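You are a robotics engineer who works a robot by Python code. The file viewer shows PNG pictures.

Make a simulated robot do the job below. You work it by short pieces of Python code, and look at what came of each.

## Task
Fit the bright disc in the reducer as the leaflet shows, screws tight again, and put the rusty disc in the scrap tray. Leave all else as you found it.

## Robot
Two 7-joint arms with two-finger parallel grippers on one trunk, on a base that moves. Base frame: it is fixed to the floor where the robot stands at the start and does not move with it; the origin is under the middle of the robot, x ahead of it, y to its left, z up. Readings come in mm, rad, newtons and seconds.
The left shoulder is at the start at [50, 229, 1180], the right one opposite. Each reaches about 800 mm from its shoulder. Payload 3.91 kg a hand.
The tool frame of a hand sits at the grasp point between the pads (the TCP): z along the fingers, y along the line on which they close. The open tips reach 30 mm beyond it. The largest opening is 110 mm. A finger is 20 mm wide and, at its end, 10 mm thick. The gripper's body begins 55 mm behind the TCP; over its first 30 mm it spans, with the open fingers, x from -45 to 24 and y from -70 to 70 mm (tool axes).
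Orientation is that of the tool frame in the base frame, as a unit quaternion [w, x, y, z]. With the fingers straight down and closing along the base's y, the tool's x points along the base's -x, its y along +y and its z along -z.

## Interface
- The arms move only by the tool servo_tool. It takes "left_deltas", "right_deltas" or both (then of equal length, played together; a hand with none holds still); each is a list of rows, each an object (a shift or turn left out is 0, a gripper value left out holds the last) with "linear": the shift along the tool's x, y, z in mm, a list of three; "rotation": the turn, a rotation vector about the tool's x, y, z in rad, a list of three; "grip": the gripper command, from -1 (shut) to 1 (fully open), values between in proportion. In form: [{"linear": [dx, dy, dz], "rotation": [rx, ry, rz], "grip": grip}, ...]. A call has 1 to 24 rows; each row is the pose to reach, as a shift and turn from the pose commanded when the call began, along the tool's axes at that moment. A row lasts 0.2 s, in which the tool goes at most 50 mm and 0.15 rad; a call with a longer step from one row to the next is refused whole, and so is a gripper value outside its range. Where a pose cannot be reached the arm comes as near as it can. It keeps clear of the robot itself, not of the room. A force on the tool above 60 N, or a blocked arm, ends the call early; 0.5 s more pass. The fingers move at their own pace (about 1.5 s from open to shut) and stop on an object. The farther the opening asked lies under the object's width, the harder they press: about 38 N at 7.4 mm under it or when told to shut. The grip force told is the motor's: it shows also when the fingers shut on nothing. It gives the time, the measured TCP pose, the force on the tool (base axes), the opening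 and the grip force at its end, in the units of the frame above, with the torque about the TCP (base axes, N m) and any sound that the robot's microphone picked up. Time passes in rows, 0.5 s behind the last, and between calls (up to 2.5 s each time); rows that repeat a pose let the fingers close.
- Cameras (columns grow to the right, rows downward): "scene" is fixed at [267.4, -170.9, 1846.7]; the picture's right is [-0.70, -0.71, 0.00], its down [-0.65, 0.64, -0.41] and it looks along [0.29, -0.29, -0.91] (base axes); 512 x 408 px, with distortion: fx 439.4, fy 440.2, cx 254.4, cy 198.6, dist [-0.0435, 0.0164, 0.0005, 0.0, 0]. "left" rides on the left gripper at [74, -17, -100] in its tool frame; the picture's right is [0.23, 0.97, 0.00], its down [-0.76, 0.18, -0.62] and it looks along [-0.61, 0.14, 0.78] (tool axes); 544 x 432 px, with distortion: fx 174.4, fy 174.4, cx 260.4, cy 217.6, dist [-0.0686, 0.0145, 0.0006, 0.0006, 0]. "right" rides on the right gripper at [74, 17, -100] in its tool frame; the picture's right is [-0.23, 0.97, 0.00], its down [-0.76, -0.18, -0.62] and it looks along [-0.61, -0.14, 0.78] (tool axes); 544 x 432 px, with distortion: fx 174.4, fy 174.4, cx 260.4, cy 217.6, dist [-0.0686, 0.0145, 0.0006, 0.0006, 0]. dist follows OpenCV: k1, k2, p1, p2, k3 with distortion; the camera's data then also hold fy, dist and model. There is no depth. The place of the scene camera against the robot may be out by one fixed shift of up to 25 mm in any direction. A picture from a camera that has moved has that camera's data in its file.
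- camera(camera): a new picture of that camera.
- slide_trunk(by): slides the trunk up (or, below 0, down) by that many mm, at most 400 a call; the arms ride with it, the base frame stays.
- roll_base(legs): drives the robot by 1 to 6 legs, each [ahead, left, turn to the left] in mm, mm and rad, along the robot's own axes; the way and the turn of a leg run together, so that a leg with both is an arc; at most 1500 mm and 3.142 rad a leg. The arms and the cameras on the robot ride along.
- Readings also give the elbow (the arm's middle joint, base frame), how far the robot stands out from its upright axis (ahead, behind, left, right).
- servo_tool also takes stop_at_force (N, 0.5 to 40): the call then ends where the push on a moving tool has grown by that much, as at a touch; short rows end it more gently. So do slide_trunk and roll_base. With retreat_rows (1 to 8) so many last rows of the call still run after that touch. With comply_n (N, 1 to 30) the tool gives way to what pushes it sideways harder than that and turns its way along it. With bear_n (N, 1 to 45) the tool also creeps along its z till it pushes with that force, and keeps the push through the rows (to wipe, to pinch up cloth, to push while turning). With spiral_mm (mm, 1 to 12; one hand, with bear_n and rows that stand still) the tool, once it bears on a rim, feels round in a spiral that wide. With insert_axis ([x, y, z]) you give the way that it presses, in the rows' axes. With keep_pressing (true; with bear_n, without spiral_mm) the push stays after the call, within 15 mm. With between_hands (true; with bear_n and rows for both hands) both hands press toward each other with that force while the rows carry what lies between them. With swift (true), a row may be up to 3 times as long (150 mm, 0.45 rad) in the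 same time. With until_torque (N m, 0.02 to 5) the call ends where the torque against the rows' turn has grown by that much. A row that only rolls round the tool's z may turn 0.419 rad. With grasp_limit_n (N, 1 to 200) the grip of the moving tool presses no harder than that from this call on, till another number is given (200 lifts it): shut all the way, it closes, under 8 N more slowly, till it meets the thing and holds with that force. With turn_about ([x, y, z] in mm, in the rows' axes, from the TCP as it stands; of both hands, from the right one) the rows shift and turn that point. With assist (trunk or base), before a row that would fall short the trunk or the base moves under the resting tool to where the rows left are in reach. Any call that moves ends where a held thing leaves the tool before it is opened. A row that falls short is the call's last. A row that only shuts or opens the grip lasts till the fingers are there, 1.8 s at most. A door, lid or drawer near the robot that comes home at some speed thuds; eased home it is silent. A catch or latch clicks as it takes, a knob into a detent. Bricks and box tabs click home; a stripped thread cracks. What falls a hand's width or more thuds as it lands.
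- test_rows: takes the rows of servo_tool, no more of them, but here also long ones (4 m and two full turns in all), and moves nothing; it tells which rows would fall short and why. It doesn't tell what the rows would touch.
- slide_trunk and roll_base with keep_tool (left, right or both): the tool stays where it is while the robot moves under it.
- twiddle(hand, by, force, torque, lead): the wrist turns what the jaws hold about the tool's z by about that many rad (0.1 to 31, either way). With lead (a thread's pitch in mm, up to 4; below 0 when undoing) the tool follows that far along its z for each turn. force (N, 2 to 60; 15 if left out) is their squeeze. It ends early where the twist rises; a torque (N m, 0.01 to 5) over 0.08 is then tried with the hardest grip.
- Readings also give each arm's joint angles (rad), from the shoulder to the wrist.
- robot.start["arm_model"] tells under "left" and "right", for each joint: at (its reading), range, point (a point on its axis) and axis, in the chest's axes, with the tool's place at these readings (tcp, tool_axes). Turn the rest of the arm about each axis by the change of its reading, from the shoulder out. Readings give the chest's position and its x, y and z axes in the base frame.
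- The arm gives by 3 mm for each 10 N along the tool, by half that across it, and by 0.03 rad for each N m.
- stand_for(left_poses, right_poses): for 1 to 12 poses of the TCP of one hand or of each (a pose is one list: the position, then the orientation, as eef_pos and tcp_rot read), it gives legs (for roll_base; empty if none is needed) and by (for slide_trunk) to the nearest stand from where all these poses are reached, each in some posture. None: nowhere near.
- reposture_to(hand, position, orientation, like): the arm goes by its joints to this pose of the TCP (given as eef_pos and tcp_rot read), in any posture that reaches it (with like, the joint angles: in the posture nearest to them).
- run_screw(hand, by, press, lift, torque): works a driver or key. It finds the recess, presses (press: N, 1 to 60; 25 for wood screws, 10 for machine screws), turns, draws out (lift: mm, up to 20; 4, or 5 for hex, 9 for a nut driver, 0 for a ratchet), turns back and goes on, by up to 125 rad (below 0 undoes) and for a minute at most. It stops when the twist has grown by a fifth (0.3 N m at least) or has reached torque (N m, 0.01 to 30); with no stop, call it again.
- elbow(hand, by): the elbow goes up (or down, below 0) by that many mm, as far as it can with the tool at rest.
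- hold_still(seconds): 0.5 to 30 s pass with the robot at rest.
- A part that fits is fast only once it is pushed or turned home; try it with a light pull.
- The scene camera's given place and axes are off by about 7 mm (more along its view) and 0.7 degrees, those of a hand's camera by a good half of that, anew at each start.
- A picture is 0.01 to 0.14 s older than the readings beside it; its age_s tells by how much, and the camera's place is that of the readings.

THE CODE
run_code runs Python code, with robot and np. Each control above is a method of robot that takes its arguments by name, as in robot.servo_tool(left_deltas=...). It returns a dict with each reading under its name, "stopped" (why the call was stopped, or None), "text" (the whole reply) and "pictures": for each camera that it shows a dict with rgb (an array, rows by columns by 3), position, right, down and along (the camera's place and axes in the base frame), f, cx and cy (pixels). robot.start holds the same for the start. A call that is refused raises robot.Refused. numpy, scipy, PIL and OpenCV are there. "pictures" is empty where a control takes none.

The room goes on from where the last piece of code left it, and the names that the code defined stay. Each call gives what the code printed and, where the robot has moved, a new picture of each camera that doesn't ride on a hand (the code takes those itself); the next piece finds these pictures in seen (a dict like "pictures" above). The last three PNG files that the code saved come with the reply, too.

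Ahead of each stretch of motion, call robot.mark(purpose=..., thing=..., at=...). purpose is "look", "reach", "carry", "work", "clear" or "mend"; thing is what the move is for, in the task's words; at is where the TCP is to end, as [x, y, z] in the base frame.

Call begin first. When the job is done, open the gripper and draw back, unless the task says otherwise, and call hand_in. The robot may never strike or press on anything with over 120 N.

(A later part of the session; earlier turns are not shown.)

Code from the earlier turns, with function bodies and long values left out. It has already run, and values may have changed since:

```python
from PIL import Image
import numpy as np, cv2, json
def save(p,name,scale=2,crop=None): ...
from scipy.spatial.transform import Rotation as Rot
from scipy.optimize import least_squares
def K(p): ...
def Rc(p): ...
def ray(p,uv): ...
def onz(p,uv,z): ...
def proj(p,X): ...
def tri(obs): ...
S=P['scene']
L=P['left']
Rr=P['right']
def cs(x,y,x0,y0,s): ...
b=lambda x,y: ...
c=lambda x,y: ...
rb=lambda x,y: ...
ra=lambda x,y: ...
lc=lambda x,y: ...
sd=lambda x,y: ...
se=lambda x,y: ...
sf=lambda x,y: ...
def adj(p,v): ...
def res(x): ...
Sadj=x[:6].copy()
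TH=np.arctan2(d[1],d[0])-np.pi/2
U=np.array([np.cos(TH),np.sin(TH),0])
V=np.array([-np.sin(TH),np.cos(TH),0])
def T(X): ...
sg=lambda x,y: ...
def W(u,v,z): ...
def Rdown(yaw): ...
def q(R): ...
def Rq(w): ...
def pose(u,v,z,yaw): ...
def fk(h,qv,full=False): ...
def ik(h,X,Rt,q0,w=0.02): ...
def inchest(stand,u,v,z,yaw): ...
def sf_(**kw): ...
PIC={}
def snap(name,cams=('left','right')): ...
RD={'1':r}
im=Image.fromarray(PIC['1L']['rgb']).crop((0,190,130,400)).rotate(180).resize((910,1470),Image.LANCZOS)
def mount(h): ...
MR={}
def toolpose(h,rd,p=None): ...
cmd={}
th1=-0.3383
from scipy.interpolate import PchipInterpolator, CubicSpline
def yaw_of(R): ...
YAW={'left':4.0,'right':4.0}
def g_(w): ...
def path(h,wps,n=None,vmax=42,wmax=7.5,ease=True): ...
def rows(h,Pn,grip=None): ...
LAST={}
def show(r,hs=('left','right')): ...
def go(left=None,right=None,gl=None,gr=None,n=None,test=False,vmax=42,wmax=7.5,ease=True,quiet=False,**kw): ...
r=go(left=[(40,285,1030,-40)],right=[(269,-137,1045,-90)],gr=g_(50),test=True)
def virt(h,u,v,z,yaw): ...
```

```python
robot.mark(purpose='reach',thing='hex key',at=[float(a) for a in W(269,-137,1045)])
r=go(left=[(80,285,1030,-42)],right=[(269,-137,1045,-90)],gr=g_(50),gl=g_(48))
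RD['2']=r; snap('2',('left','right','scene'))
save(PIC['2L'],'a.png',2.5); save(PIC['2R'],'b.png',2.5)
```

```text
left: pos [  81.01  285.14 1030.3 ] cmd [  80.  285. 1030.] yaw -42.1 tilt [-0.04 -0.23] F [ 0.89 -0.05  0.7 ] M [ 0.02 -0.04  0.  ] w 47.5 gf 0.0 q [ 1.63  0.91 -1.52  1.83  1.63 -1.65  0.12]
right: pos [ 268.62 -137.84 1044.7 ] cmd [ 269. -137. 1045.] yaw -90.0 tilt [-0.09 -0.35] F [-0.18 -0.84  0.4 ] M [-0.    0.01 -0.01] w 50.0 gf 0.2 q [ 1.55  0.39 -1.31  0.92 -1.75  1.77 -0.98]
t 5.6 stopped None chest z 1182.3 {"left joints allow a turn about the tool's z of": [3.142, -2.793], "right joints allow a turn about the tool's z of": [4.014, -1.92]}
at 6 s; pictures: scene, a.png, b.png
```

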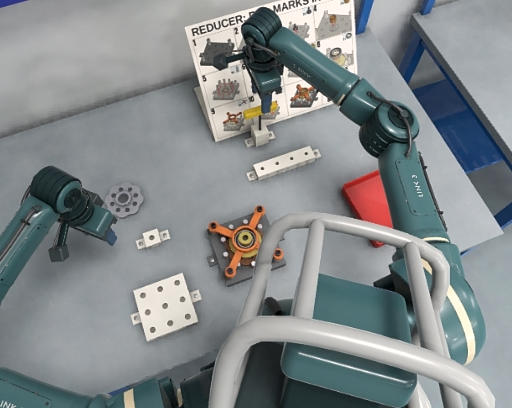

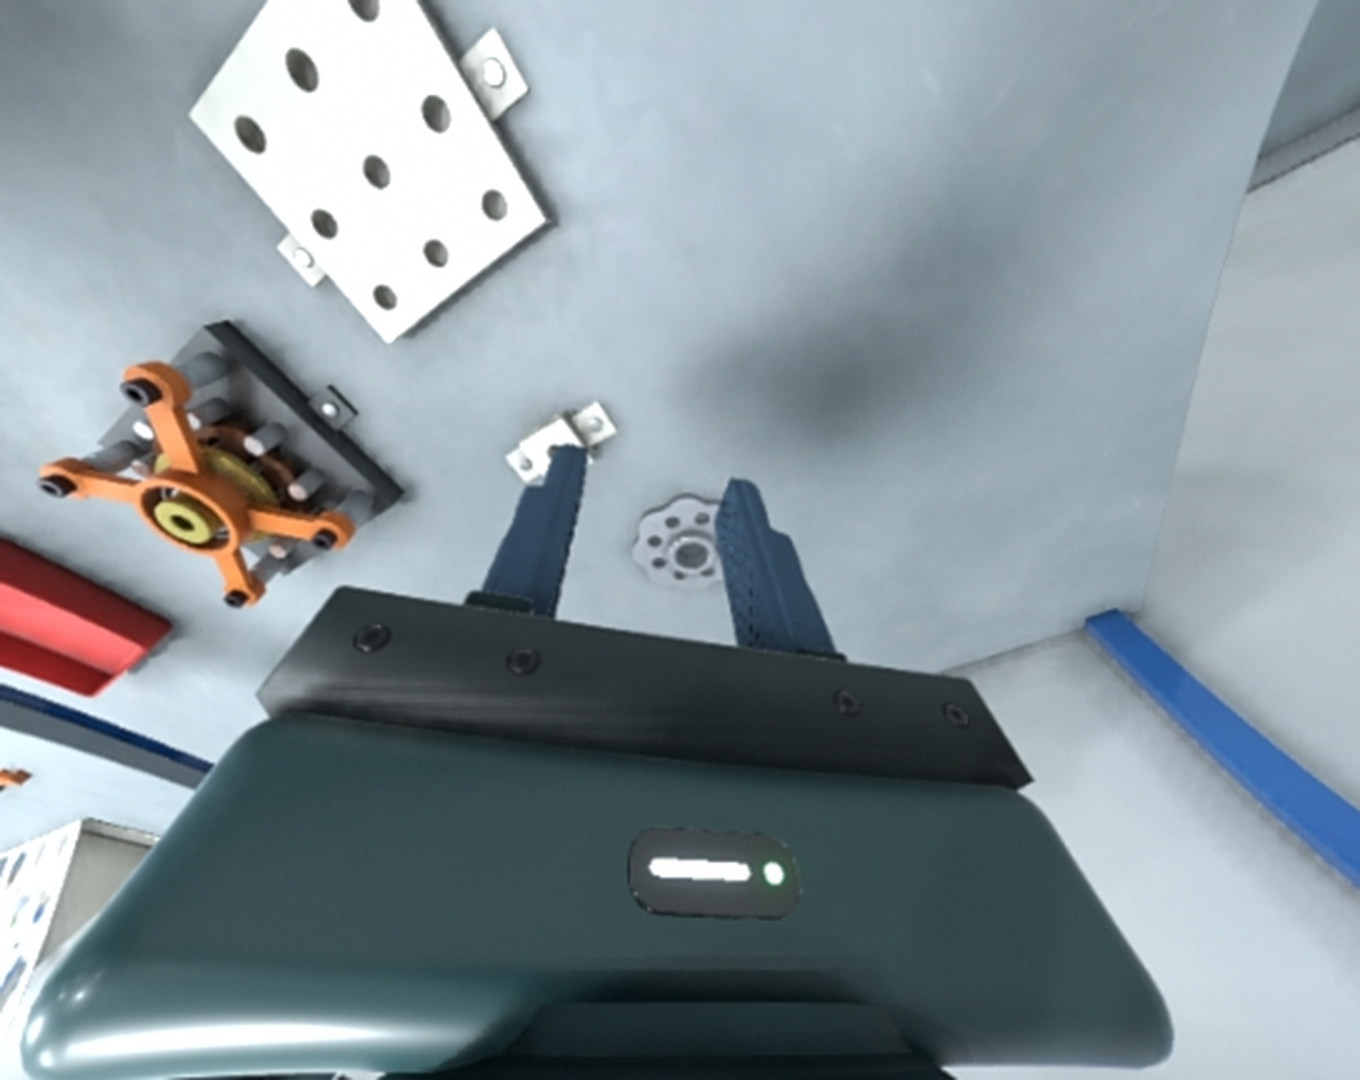

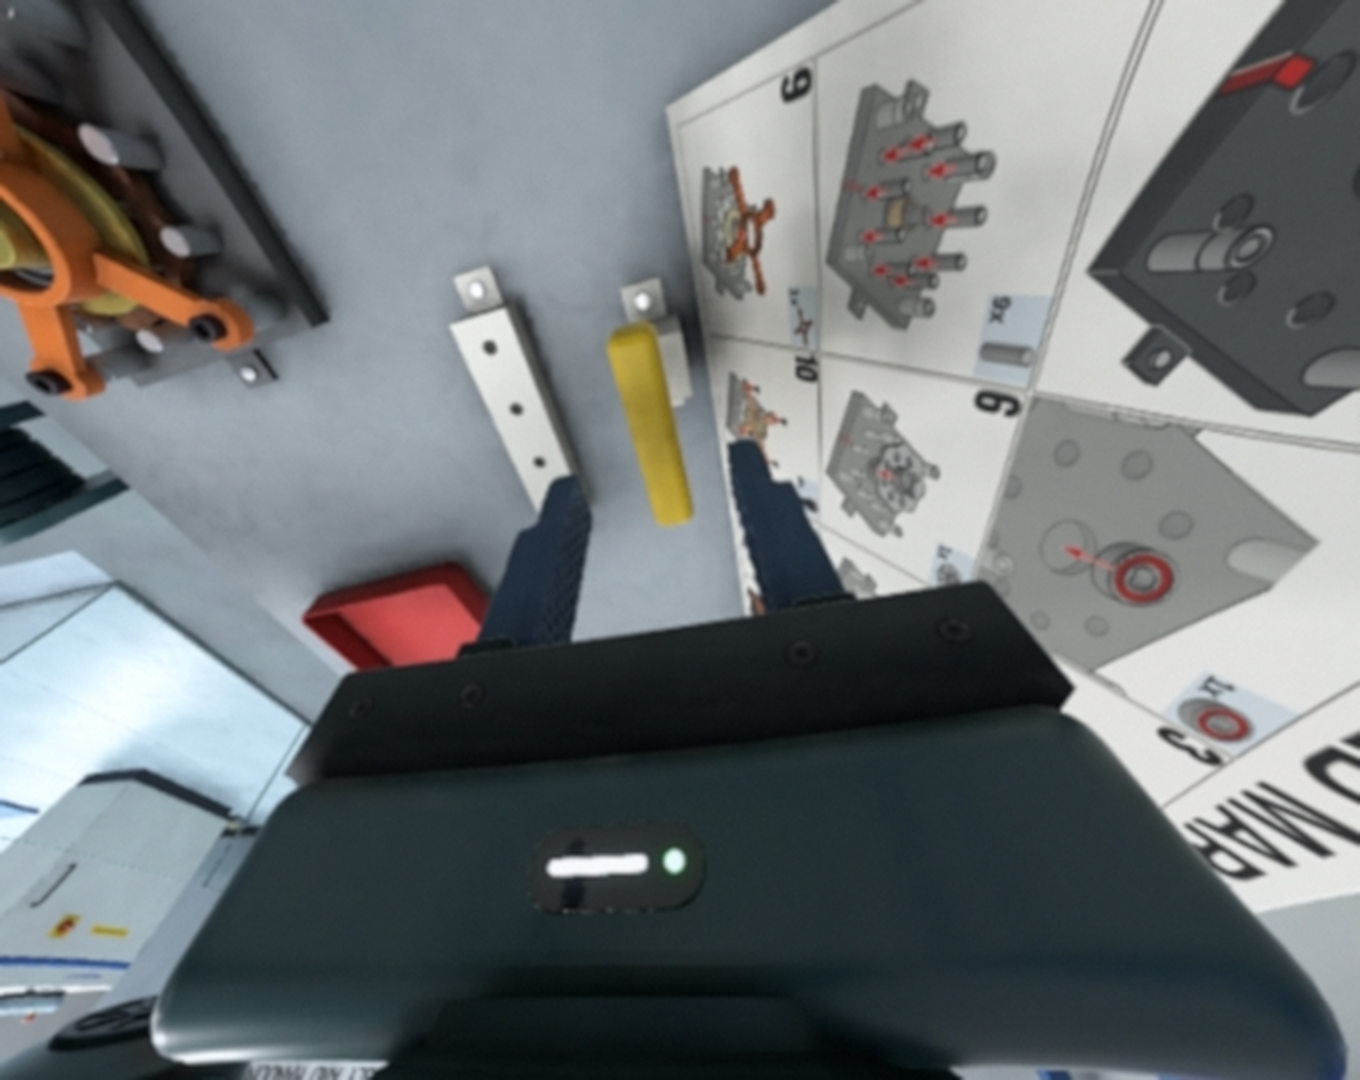

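```python
save(PIC['2R'],'a.png',9,(170,95,310,225))
save(PIC['2R'],'b.png',9,(0,30,140,170))
save(PIC['2L'],'c.png',8,(0,115,170,255))
```

```text
at 6 s; pictures: a.png, b.png, c.png
```

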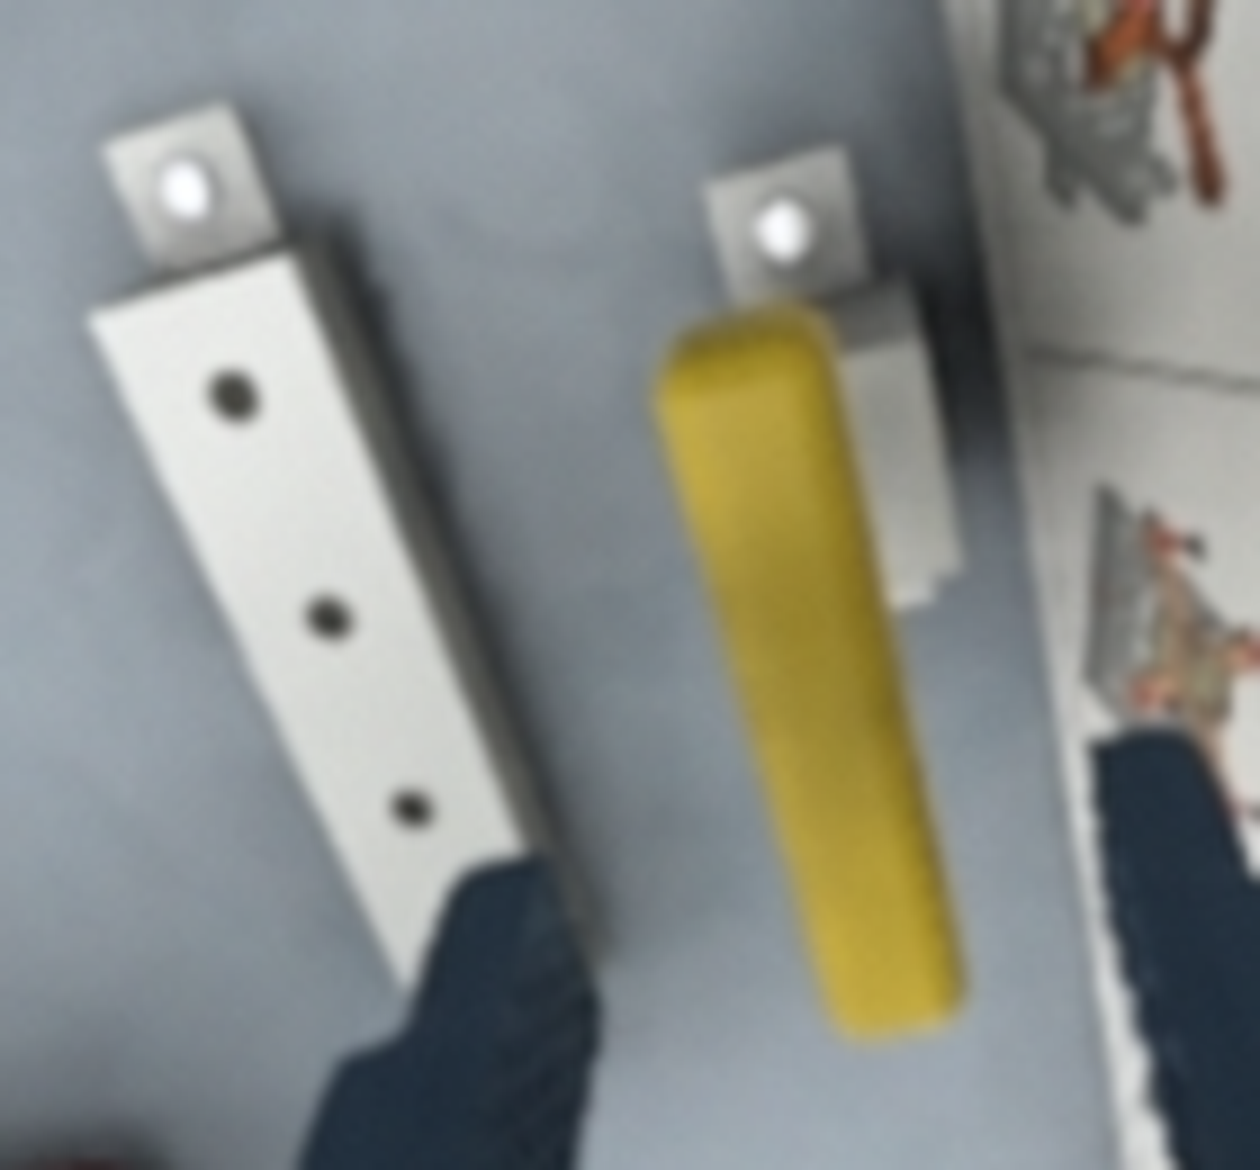

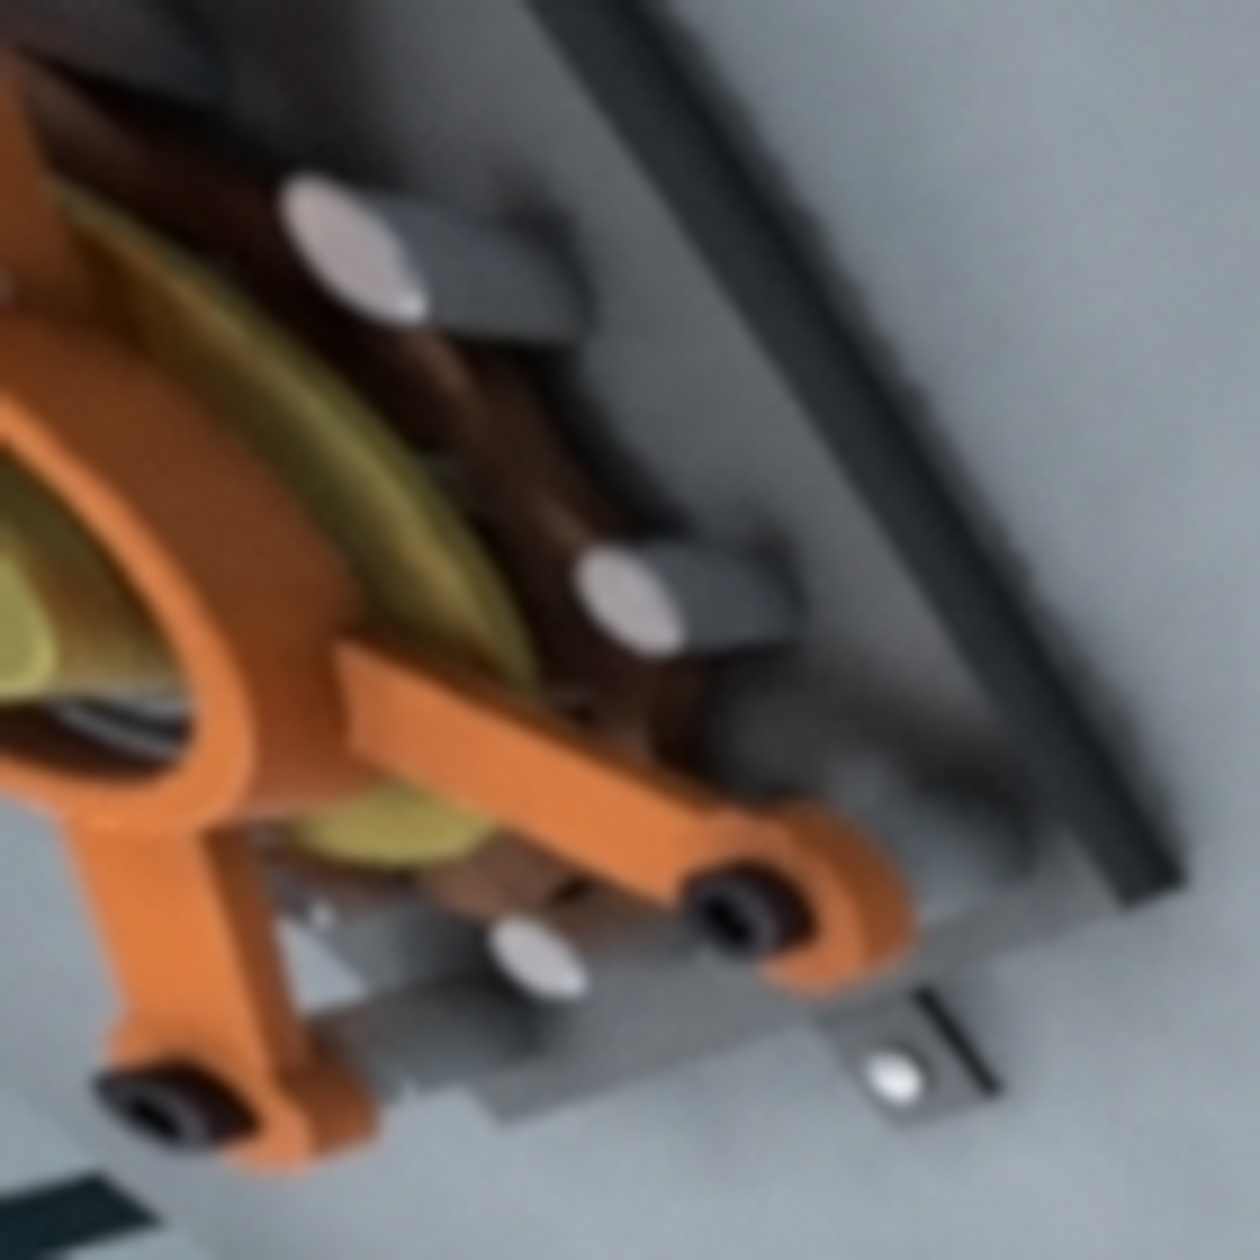

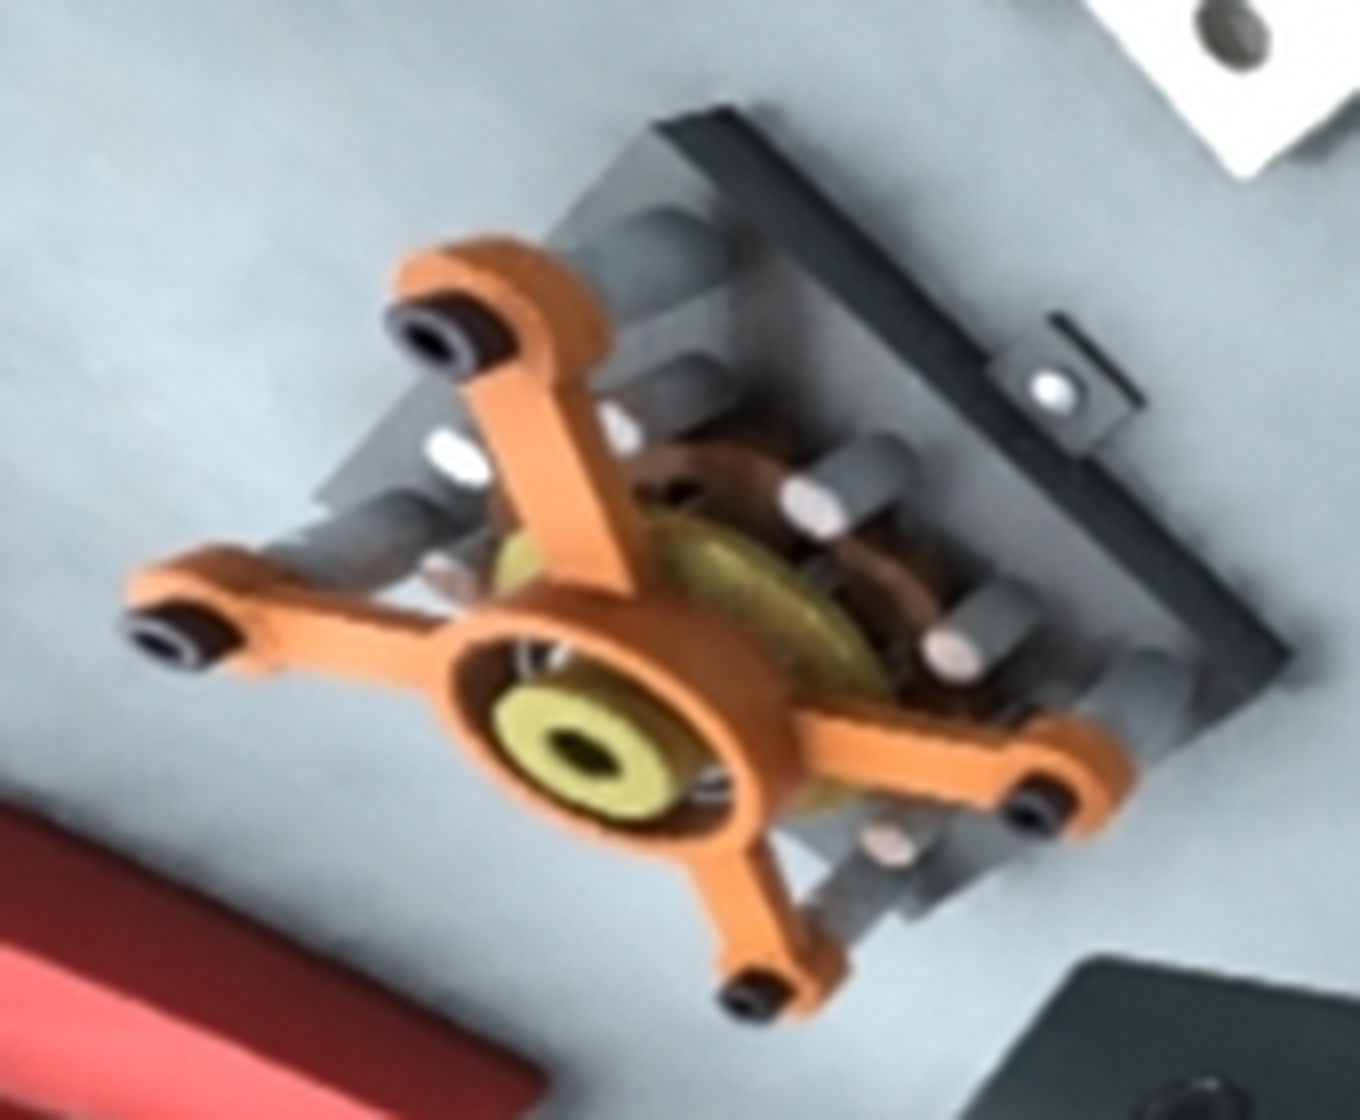

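```python
im=Image.fromarray(PIC['2R']['rgb']).crop((270,20,420,235)).rotate(90,expand=True); im.resize((im.width*7,im.height*7),Image.LANCZOS).save('d.png')
save(PIC['2L'],'e.png',8,(70,0,230,145))
save(PIC['2L'],'f.png',10,(195,150,325,250))
```

```text
at 6 s; pictures: d.png, e.png, f.png
```

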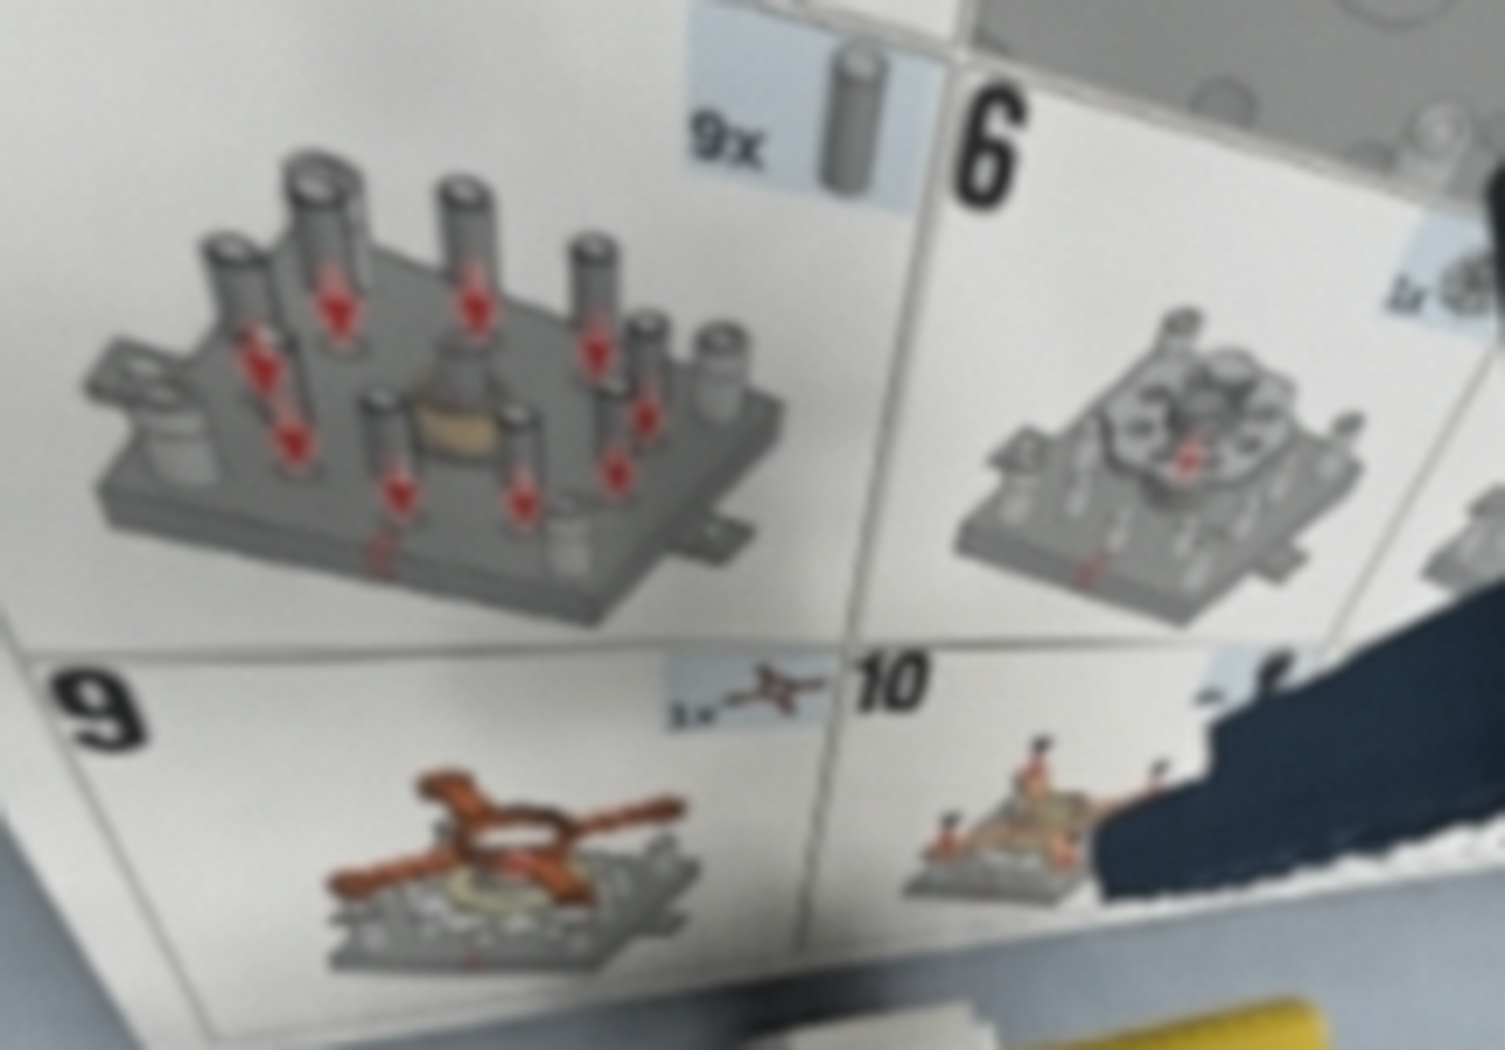

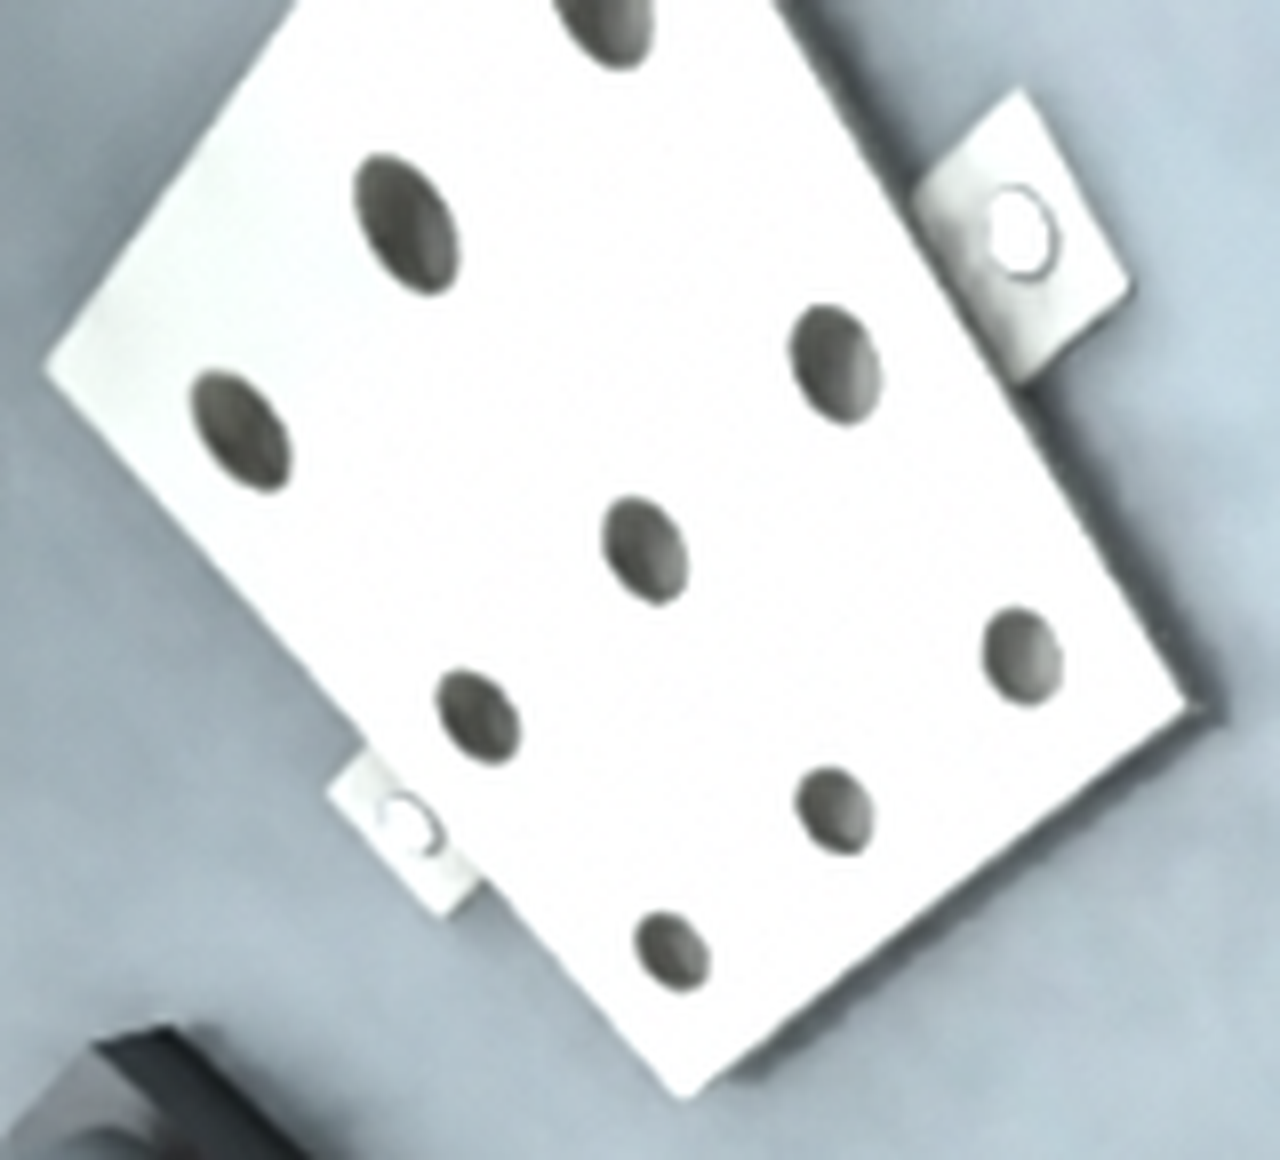

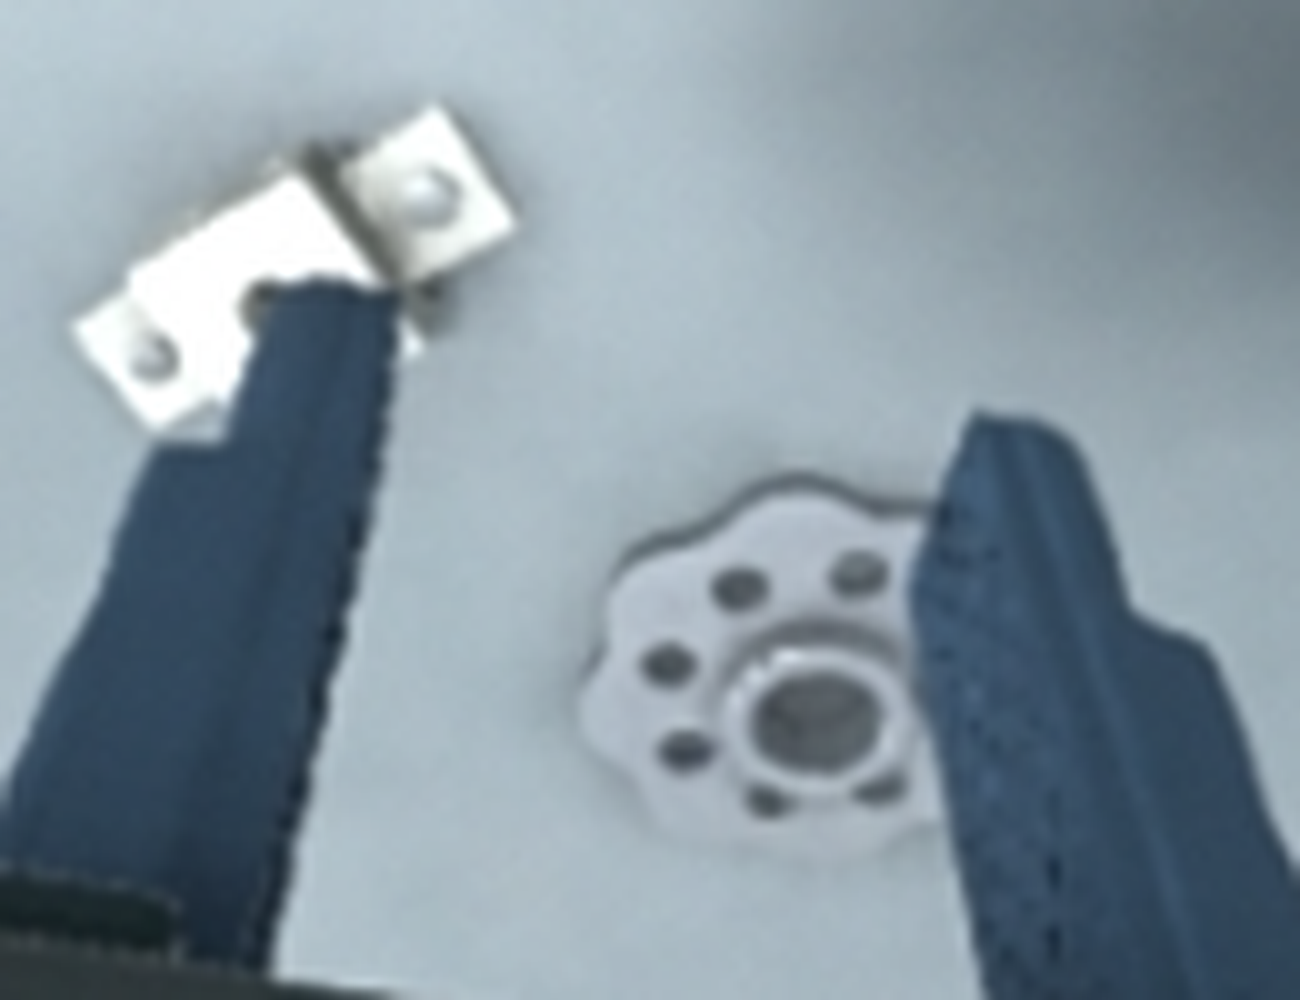

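```python
OBS=[]
def add(pic,x0,y0,s,d,sig=0.35):
    for n,(x,y) in d.items(): OBS.append((pic,n,np.array(cs(x,y,x0,y0,s)),sig*(2 if 'ar' in n or n.startswith('scr') else 1)))
add('0S',195,190,10,dict(hub=(505,478),scrFL=(350,808),scrBL=(183,352),scrFR=(829,626),scrBR=(646,187),p0=(587,735),p2=(305,642),p3=(282,493),p4=(360,366),p5=(505,315),p6=(650,362),p7=(730,488),earL=(173,703),earR=(843,457)),0.25)
add('0S',120,262,10,dict(hBL=(229,334),hBM=(401,270),hBR=(572,207),hML=(277,502),hMM=(450,438),hMR=(625,373),hFL=(327,678),hFM=(502,610),hFR=(678,546),hearR=(759,338),hearL=(163,562)),0.2)
add('0S',230,90,10,dict(s1=(323,785),s2=(471,735),s3=(616,686),s4=(761,636),searL=(215,860),searR=(858,636),kearL=(194,522),kearR=(404,452)),0.2)
add('0S',95,170,14,dict(blk=(793,945),bearL=(641,1030),bearR=(979,912),dhub=(395,395)),0.25)
add('0L',0,90,7,dict(hub=(170,682),scrFL=(503,605),scrBL=(497,930),p0=(315,432),p2=(568,692),p3=(537,777),earL=(790,712),searL=(180,842),kearL=(112,975)))
add('0L',135,150,10,dict(hFR=(367,280),hFL=(768,500),hML=(683,636),hBL=(605,754),hearR=(176,328),hearL=(822,664)),0.25)
add('0R',235,200,8,dict(scrFR=(232,320),p0=(424,288),p1=(522,327),p7=(213,365),earR=(108,286),hearR=(868,231)))
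add('1L',190,0,8,dict(p0=(729,357),p7=(296,599),p6=(292,868),p5=(427,1065),p4=(624,1125),p3=(821,1040),p2=(938,828),scrFR=(297,80),scrFL=(1176,452),scrBR=(161,1080),scrBL=(833,1277),hub=(619,797),earR=(125,606),earL=(1035,920)),0.25)
add('1L',350,15,7,dict(hFR=(535,256),hFM=(703,346),hFL=(862,428),hMR=(366,520),hMM=(521,595),hML=(664,666),hBR=(233,733),hBM=(380,796),hBL=(514,857),hearR=(209,461)),0.25)
add('1L',85,145,10,dict(s4=(246,262),s3=(481,318),s2=(711,371),searL=(1138,420)),0.25)
add('1R',390,70,9,dict(p0=(888,365),p1=(1075,405),p7=(428,681),p6=(384,861),p5=(645,933),scrFR=(693,421),scrBR=(366,1073),scrBL=(977,996),hub=(904,760),earR=(97,693),blk=(1294,973),bearR=(1070,971),dhub=(1055,1372)))
add('1R',292,210,12,dict(s4=(333,266),s3=(537,242),searR=(168,226)),0.25)
add('2R',0,30,9,dict(p4=(354,248),p5=(630,599),p7=(538,958),scrBR=(728,916),scrFR=(158,1111),earR=(896,1078)))
add('2R',170,95,9,dict(s1=(233,396),s2=(329,619),s3=(411,809),searL=(186,191),kearL=(783,232)),0.2)
add('2L',0,115,8,dict(scrFL=(428,338),scrFR=(158,639),scrBL=(1028,811),scrBR=(746,1000),hub=(584,753),p2=(811,507),p3=(951,652),p4=(887,845),earL=(1055,391),p0=(460,456)))
add('2L',70,0,8,dict(hFR=(241,430),hFM=(406,223),hMR=(478,716),hMM=(645,550),hML=(835,363),hBR=(672,951),hBM=(834,810),hBL=(1022,655),hearL=(1022,233)),0.25)
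add('2L',195,150,10,dict(bearR=(153,357),bearL=(430,195),dhub=(815,722)))
PAR=dict(cu=0,cv=0,a=0,rp=52.3,zp=889.6,rs=56,zs=916,zh=924.6,ze=852.6,ve=84,hu=-66,hv=215,hz=863,hs=40,hve=69.5,su=175,sv=-168,sz=870,sve=89.5,ku=269,kv=-137.5,kve=30,bu=99,bv=201,bz=865,bve=28,du=221,dv=240,dz=868)
def world(P_):
    a=P_['a']; ca,sa=np.cos(a),np.sin(a); o={}
    def put(n,c0,c1,x,y,z): o[n]=W(c0+ca*x-sa*y,c1+sa*x+ca*y,z)
    cu,cv=P_['cu'],P_['cv']; put('hub',cu,cv,0,0,P_['zh'])
    for k in range(9): t=np.radians(180-40*k); put('p%d'%k,cu,cv,P_['rp']*np.cos(t),P_['rp']*np.sin(t),P_['zp'])
    for n,x,y in [('FL',-1,1),('FR',-1,-1),('BL',1,1),('BR',1,-1)]: put('scr'+n,cu,cv,x*P_['rs'],y*P_['rs'],P_['zs'])
    for n,sg_ in [('L',1),('R',-1)]:
        put('ear'+n,cu,cv,0,sg_*P_['ve'],P_['ze']); put('hear'+n,P_['hu'],P_['hv'],0,sg_*P_['hve'],P_['ze']); put('sear'+n,P_['su'],P_['sv'],0,sg_*P_['sve'],P_['ze'])
        put('kear'+n,P_['ku'],P_['kv'],0,sg_*P_['kve'],P_['ze']); put('bear'+n,P_['bu'],P_['bv'],0,sg_*P_['bve'],P_['ze'])
    for n1,x in zip('FMB',(-1,0,1)):
        for n2,y in zip('RML',(-1,0,1)): put('h'+n1+n2,P_['hu'],P_['hv'],x*P_['hs'],y*P_['hs'],P_['hz'])
    for k in range(4): put('s%d'%(k+1),P_['su'],P_['sv'],0,(1.5-k)*P_['hs'],P_['sz'])
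    put('blk',P_['bu'],P_['bv'],0,0,P_['bz']); put('dhub',P_['du'],P_['dv'],0,0,P_['dz'])
    return o
MO={'left':np.zeros(6),'right':np.zeros(6)}; DP={}
TP={}
def tp(k):
    if k not in TP: h=PIC[k]['cam']; X,R=toolpose(h,RD[k[:-1]],PIC[k]); TP[k]=(X,R.as_matrix())
    return TP[k]
def camfrom(h,X,Rt,mo,base):
    p={kk:base[kk] for kk in ('f','fy','cx','cy','dist','rgb','cam')}
    p['position']=X+Rt@(mount(h)+mo[:3]); p['right'],p['down'],p['along']=MR[h]@Rot.from_rotvec(mo[3:]).as_matrix().T@Rt.T; return p
def cam(k,mo=None,dp=None,sa=None):
    p=PIC[k]; h=p['cam']
    if h=='scene': 
        q_=adj(S,Sadj if sa is None else sa); q_['rgb']=p['rgb']; return q_
    mo=MO[h] if mo is None else mo; dp=DP.get(k,np.zeros(6)) if dp is None else dp
    X,Rt=tp(k); return camfrom(h,X+dp[:3],Rot.from_rotvec(dp[3:]).as_matrix()@Rt,mo,p)
EXTRA=[]
def bundle(verbose=True):
    global Sadj
    pk=list(PAR); hp=sorted({o[0] for o in OBS if o[0][-1]!='S'})
    x0=np.r_[Sadj,MO['left'],MO['right'],[PAR[k] for k in pk],np.concatenate([DP.get(k,np.zeros(6)) for k in hp])]
    by={k:[o for o in OBS if o[0]==k] for k in {o[0] for o in OBS}}
    def unpack(x): return x[:6],{'left':x[6:12],'right':x[12:18]},dict(zip(pk,x[18:18+len(pk)])),dict(zip(hp,x[18+len(pk):].reshape(-1,6)))
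    def f(x,info=False):
        sa,mo,P_,dp=unpack(x); w=world(P_); r=[]; I=[]
        for k,os_ in by.items():
            c_=cam(k,sa=sa) if k[-1]=='S' else cam(k,mo[PIC[k]['cam']],dp[k])
            e=proj(c_,[w[o[1]] for o in os_])-np.array([o[2] for o in os_]); r.append((e/np.array([o[3] for o in os_])[:,None]).ravel())
            I+=[(k,o[1],ee) for o,ee in zip(os_,e)]
        if info: return I
        r+=[sa[:3]/15,sa[3:]/0.008]
        for h in mo: r+=[mo[h][:3]/2.3,mo[h][3:]/0.005]
        for k in hp: r+=[dp[k][:3]/0.45,dp[k][3:]/0.0008]
        for ex in EXTRA: r.append(ex(mo,P_,dp))
        return np.concatenate(r)
    s=least_squares(f,x0,loss='soft_l1',f_scale=2,x_scale='jac')
    sa,mo,P_,dp=unpack(s.x); Sadj=sa; MO.update(mo); PAR.update(P_); DP.update(dp)
    sd_=np.sqrt(np.diag(np.linalg.pinv(s.jac.T@s.jac)))
    if verbose:
        print('cost',s.cost,len(s.fun))
        for i,h in enumerate(mo): print(h,mo[h][:3],np.degrees(mo[h][3:]),'sd',sd_[6+6*i:9+6*i],np.degrees(sd_[9+6*i:12+6*i]))
        print({k:(round(float(P_[k]),4 if k=='a' else 2),round(float(e),2)) for k,e in zip(pk,sd_[18:])})
        print('big',[(k,n,e.round(1).tolist()) for k,n,e in f(s.x,True) if np.abs(e).max()>0.8])
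        print({k:dp[k][:3].round(2).tolist() for k in hp})
bundle()
```

```text
cost 253.87401517271357 324
left [ 0.97 -2.68  0.26] [-0.19  0.17  0.16] sd [0.8  0.75 1.66] [0.07 0.11 0.08]
right [ 0.31 -1.64 -0.35] [ 0.12 -0.05 -0.37] sd [0.76 0.76 1.66] [0.08 0.12 0.08]
{'cu': (-1.83, 0.51), 'cv': (0.15, 0.5), 'a': (0.0074, 0.0), 'rp': (51.99, 0.11), 'zp': (891.26, 1.68), 'rs': (55.83, 0.15), 'zs': (918.55, 1.7), 'zh': (926.34, 1.7), 'ze': (853.39, 1.74), 've': (84.25, 0.4), 'hu': (-68.3, 0.71), 'hv': (214.4, 0.66), 'hz': (864.89, 1.7), 'hs': (39.97, 0.08), 'hve': (69.7, 0.35), 'su': (174.11, 0.46), 'sv': (-168.43, 0.42), 'sz': (870.9, 1.75), 'sve': (89.83, 0.41), 'ku': (268.27, 0.73), 'kv': (-137.94, 0.77), 'kve': (29.93, 0.61), 'bu': (96.44, 0.78), 'bv': (200.56, 0.76), 'bz': (864.76, 1.84), 'bve': (29.87, 0.57), 'du': (219.81, 0.95), 'dv': (240.01, 0.83), 'dz': (865.91, 1.89)}
big [('2R', 'earR', [1.1, -1.1]), ('1R', 'p5', [-19.4, 2.1]), ('0L', 'earL', [1.2, -0.4]), ('0L', 'kearL', [-0.8, 0.3]), ('2L', 'scrFL', [0.8, 0.2]), ('2L', 'p4', [10.7, -7.7]), ('2L', 'earL', [1.2, -0.7])]
{'0L': [-0.3, -0.18, 0.39], '0R': [0.27, 0.18, 0.26], '1L': [0.24, -0.26, 0.11], '1R': [-0.28, 0.02, -0.21], '2L': [0.2, 0.15, -0.56], '2R': [-0.15, 0.08, -0.03]}
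at 6 s; pictures: none, as the robot has not moved
```

```python
OBS=[(('1R','p4')+o[2:] if o[:2]==('1R','p5') else ('2L','p5')+o[2:] if o[:2]==('2L','p4') else o) for o in OBS]
bundle()
from PIL import ImageDraw
def overlay(c_,polys,name,crop,s,gamma=1.0):
    a=np.asarray(c_['rgb']).astype(float)/255; im=Image.fromarray((a**gamma*255).astype(np.uint8)).crop(crop); im=im.resize((int(im.width*s),int(im.height*s)),Image.LANCZOS); d=ImageDraw.Draw(im)
    for pl in polys:
        col=(255,0,0)
        if isinstance(pl,tuple): pl,col=pl
        uv=(proj(c_,pl)+0.5-np.array(crop[:2]))*s
        if len(uv)==1: x,y=uv[0]; d.line([x-6,y,x+6,y],fill=col); d.line([x,y-6,x,y+6],fill=col)
        else: d.line([tuple(x) for x in uv],fill=col,width=1)
    if name: im.save(name)
    return im
def toolcam(k): h=PIC[k]['cam']; return camfrom(h,np.zeros(3),np.eye(3),MO[h],PIC[k])
def fingers(w):
    o=[]
    for s in (-1,1):
        y=s*w/2; o+=[np.array([[10,y,-30],[10,y,30],[-10,y,30],[-10,y,-30]]),np.array([[10,y,30],[10,y+s*10,30],[10,y+s*10,5]])]
    return o
def stack(ims,name,vert=True):
    Wd=max(i.width for i in ims) if vert else sum(i.width for i in ims); H=sum(i.height for i in ims) if vert else max(i.height for i in ims)
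    o=Image.new('RGB',(Wd,H)); p=0
    for i in ims: o.paste(i,(0,p) if vert else (p,0)); p+=i.height if vert else i.width
    o.save(name)
stack([overlay(toolcam('1L'),fingers(110),None,(165,160,365,245),8,0.6),overlay(toolcam('2L'),fingers(48),None,(165,160,365,245),8,0.6)],'a.png')
stack([overlay(toolcam('1R'),fingers(110),None,(165,160,365,245),8,0.6),overlay(toolcam('2R'),fingers(50),None,(165,160,365,245),8,0.5)],'b.png')
```

```text
cost 40.64924437424255 324
left [ 1.05 -2.75  0.09] [-0.21  0.14  0.17] sd [0.79 0.76 1.66] [0.07 0.1  0.08]
right [ 0.72 -1.6  -0.17] [ 0.13 -0.13 -0.38] sd [0.75 0.76 1.66] [0.08 0.11 0.08]
{'cu': (-1.74, 0.51), 'cv': (0.14, 0.5), 'a': (0.0072, 0.0), 'rp': (52.09, 0.11), 'zp': (891.2, 1.68), 'rs': (55.85, 0.15), 'zs': (918.69, 1.7), 'zh': (926.5, 1.69), 'ze': (853.56, 1.73), 've': (84.25, 0.4), 'hu': (-68.22, 0.71), 'hv': (214.44, 0.67), 'hz': (865.08, 1.7), 'hs': (39.97, 0.08), 'hve': (69.7, 0.35), 'su': (174.17, 0.46), 'sv': (-168.38, 0.42), 'sz': (871.11, 1.74), 'sve': (89.79, 0.41), 'ku': (268.29, 0.73), 'kv': (-137.91, 0.77), 'kve': (29.93, 0.61), 'bu': (96.44, 0.78), 'bv': (200.61, 0.76), 'bz': (865.02, 1.83), 'bve': (29.85, 0.57), 'du': (219.74, 0.95), 'dv': (240.03, 0.83), 'dz': (866.39, 1.88)}
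big [('2R', 'earR', [1.0, -1.1]), ('0L', 'earL', [1.1, -0.4]), ('0L', 'kearL', [-0.9, 0.3]), ('2L', 'scrFL', [0.9, 0.2]), ('2L', 'earL', [1.2, -0.7])]
{'0L': [-0.3, -0.18, 0.33], '0R': [0.23, 0.14, 0.22], '1L': [0.24, -0.31, 0.11], '1R': [-0.25, 0.07, -0.23], '2L': [0.23, 0.19, -0.49], '2R': [-0.18, 0.07, 0.02]}
at 6 s; pictures: a.png, b.png
```

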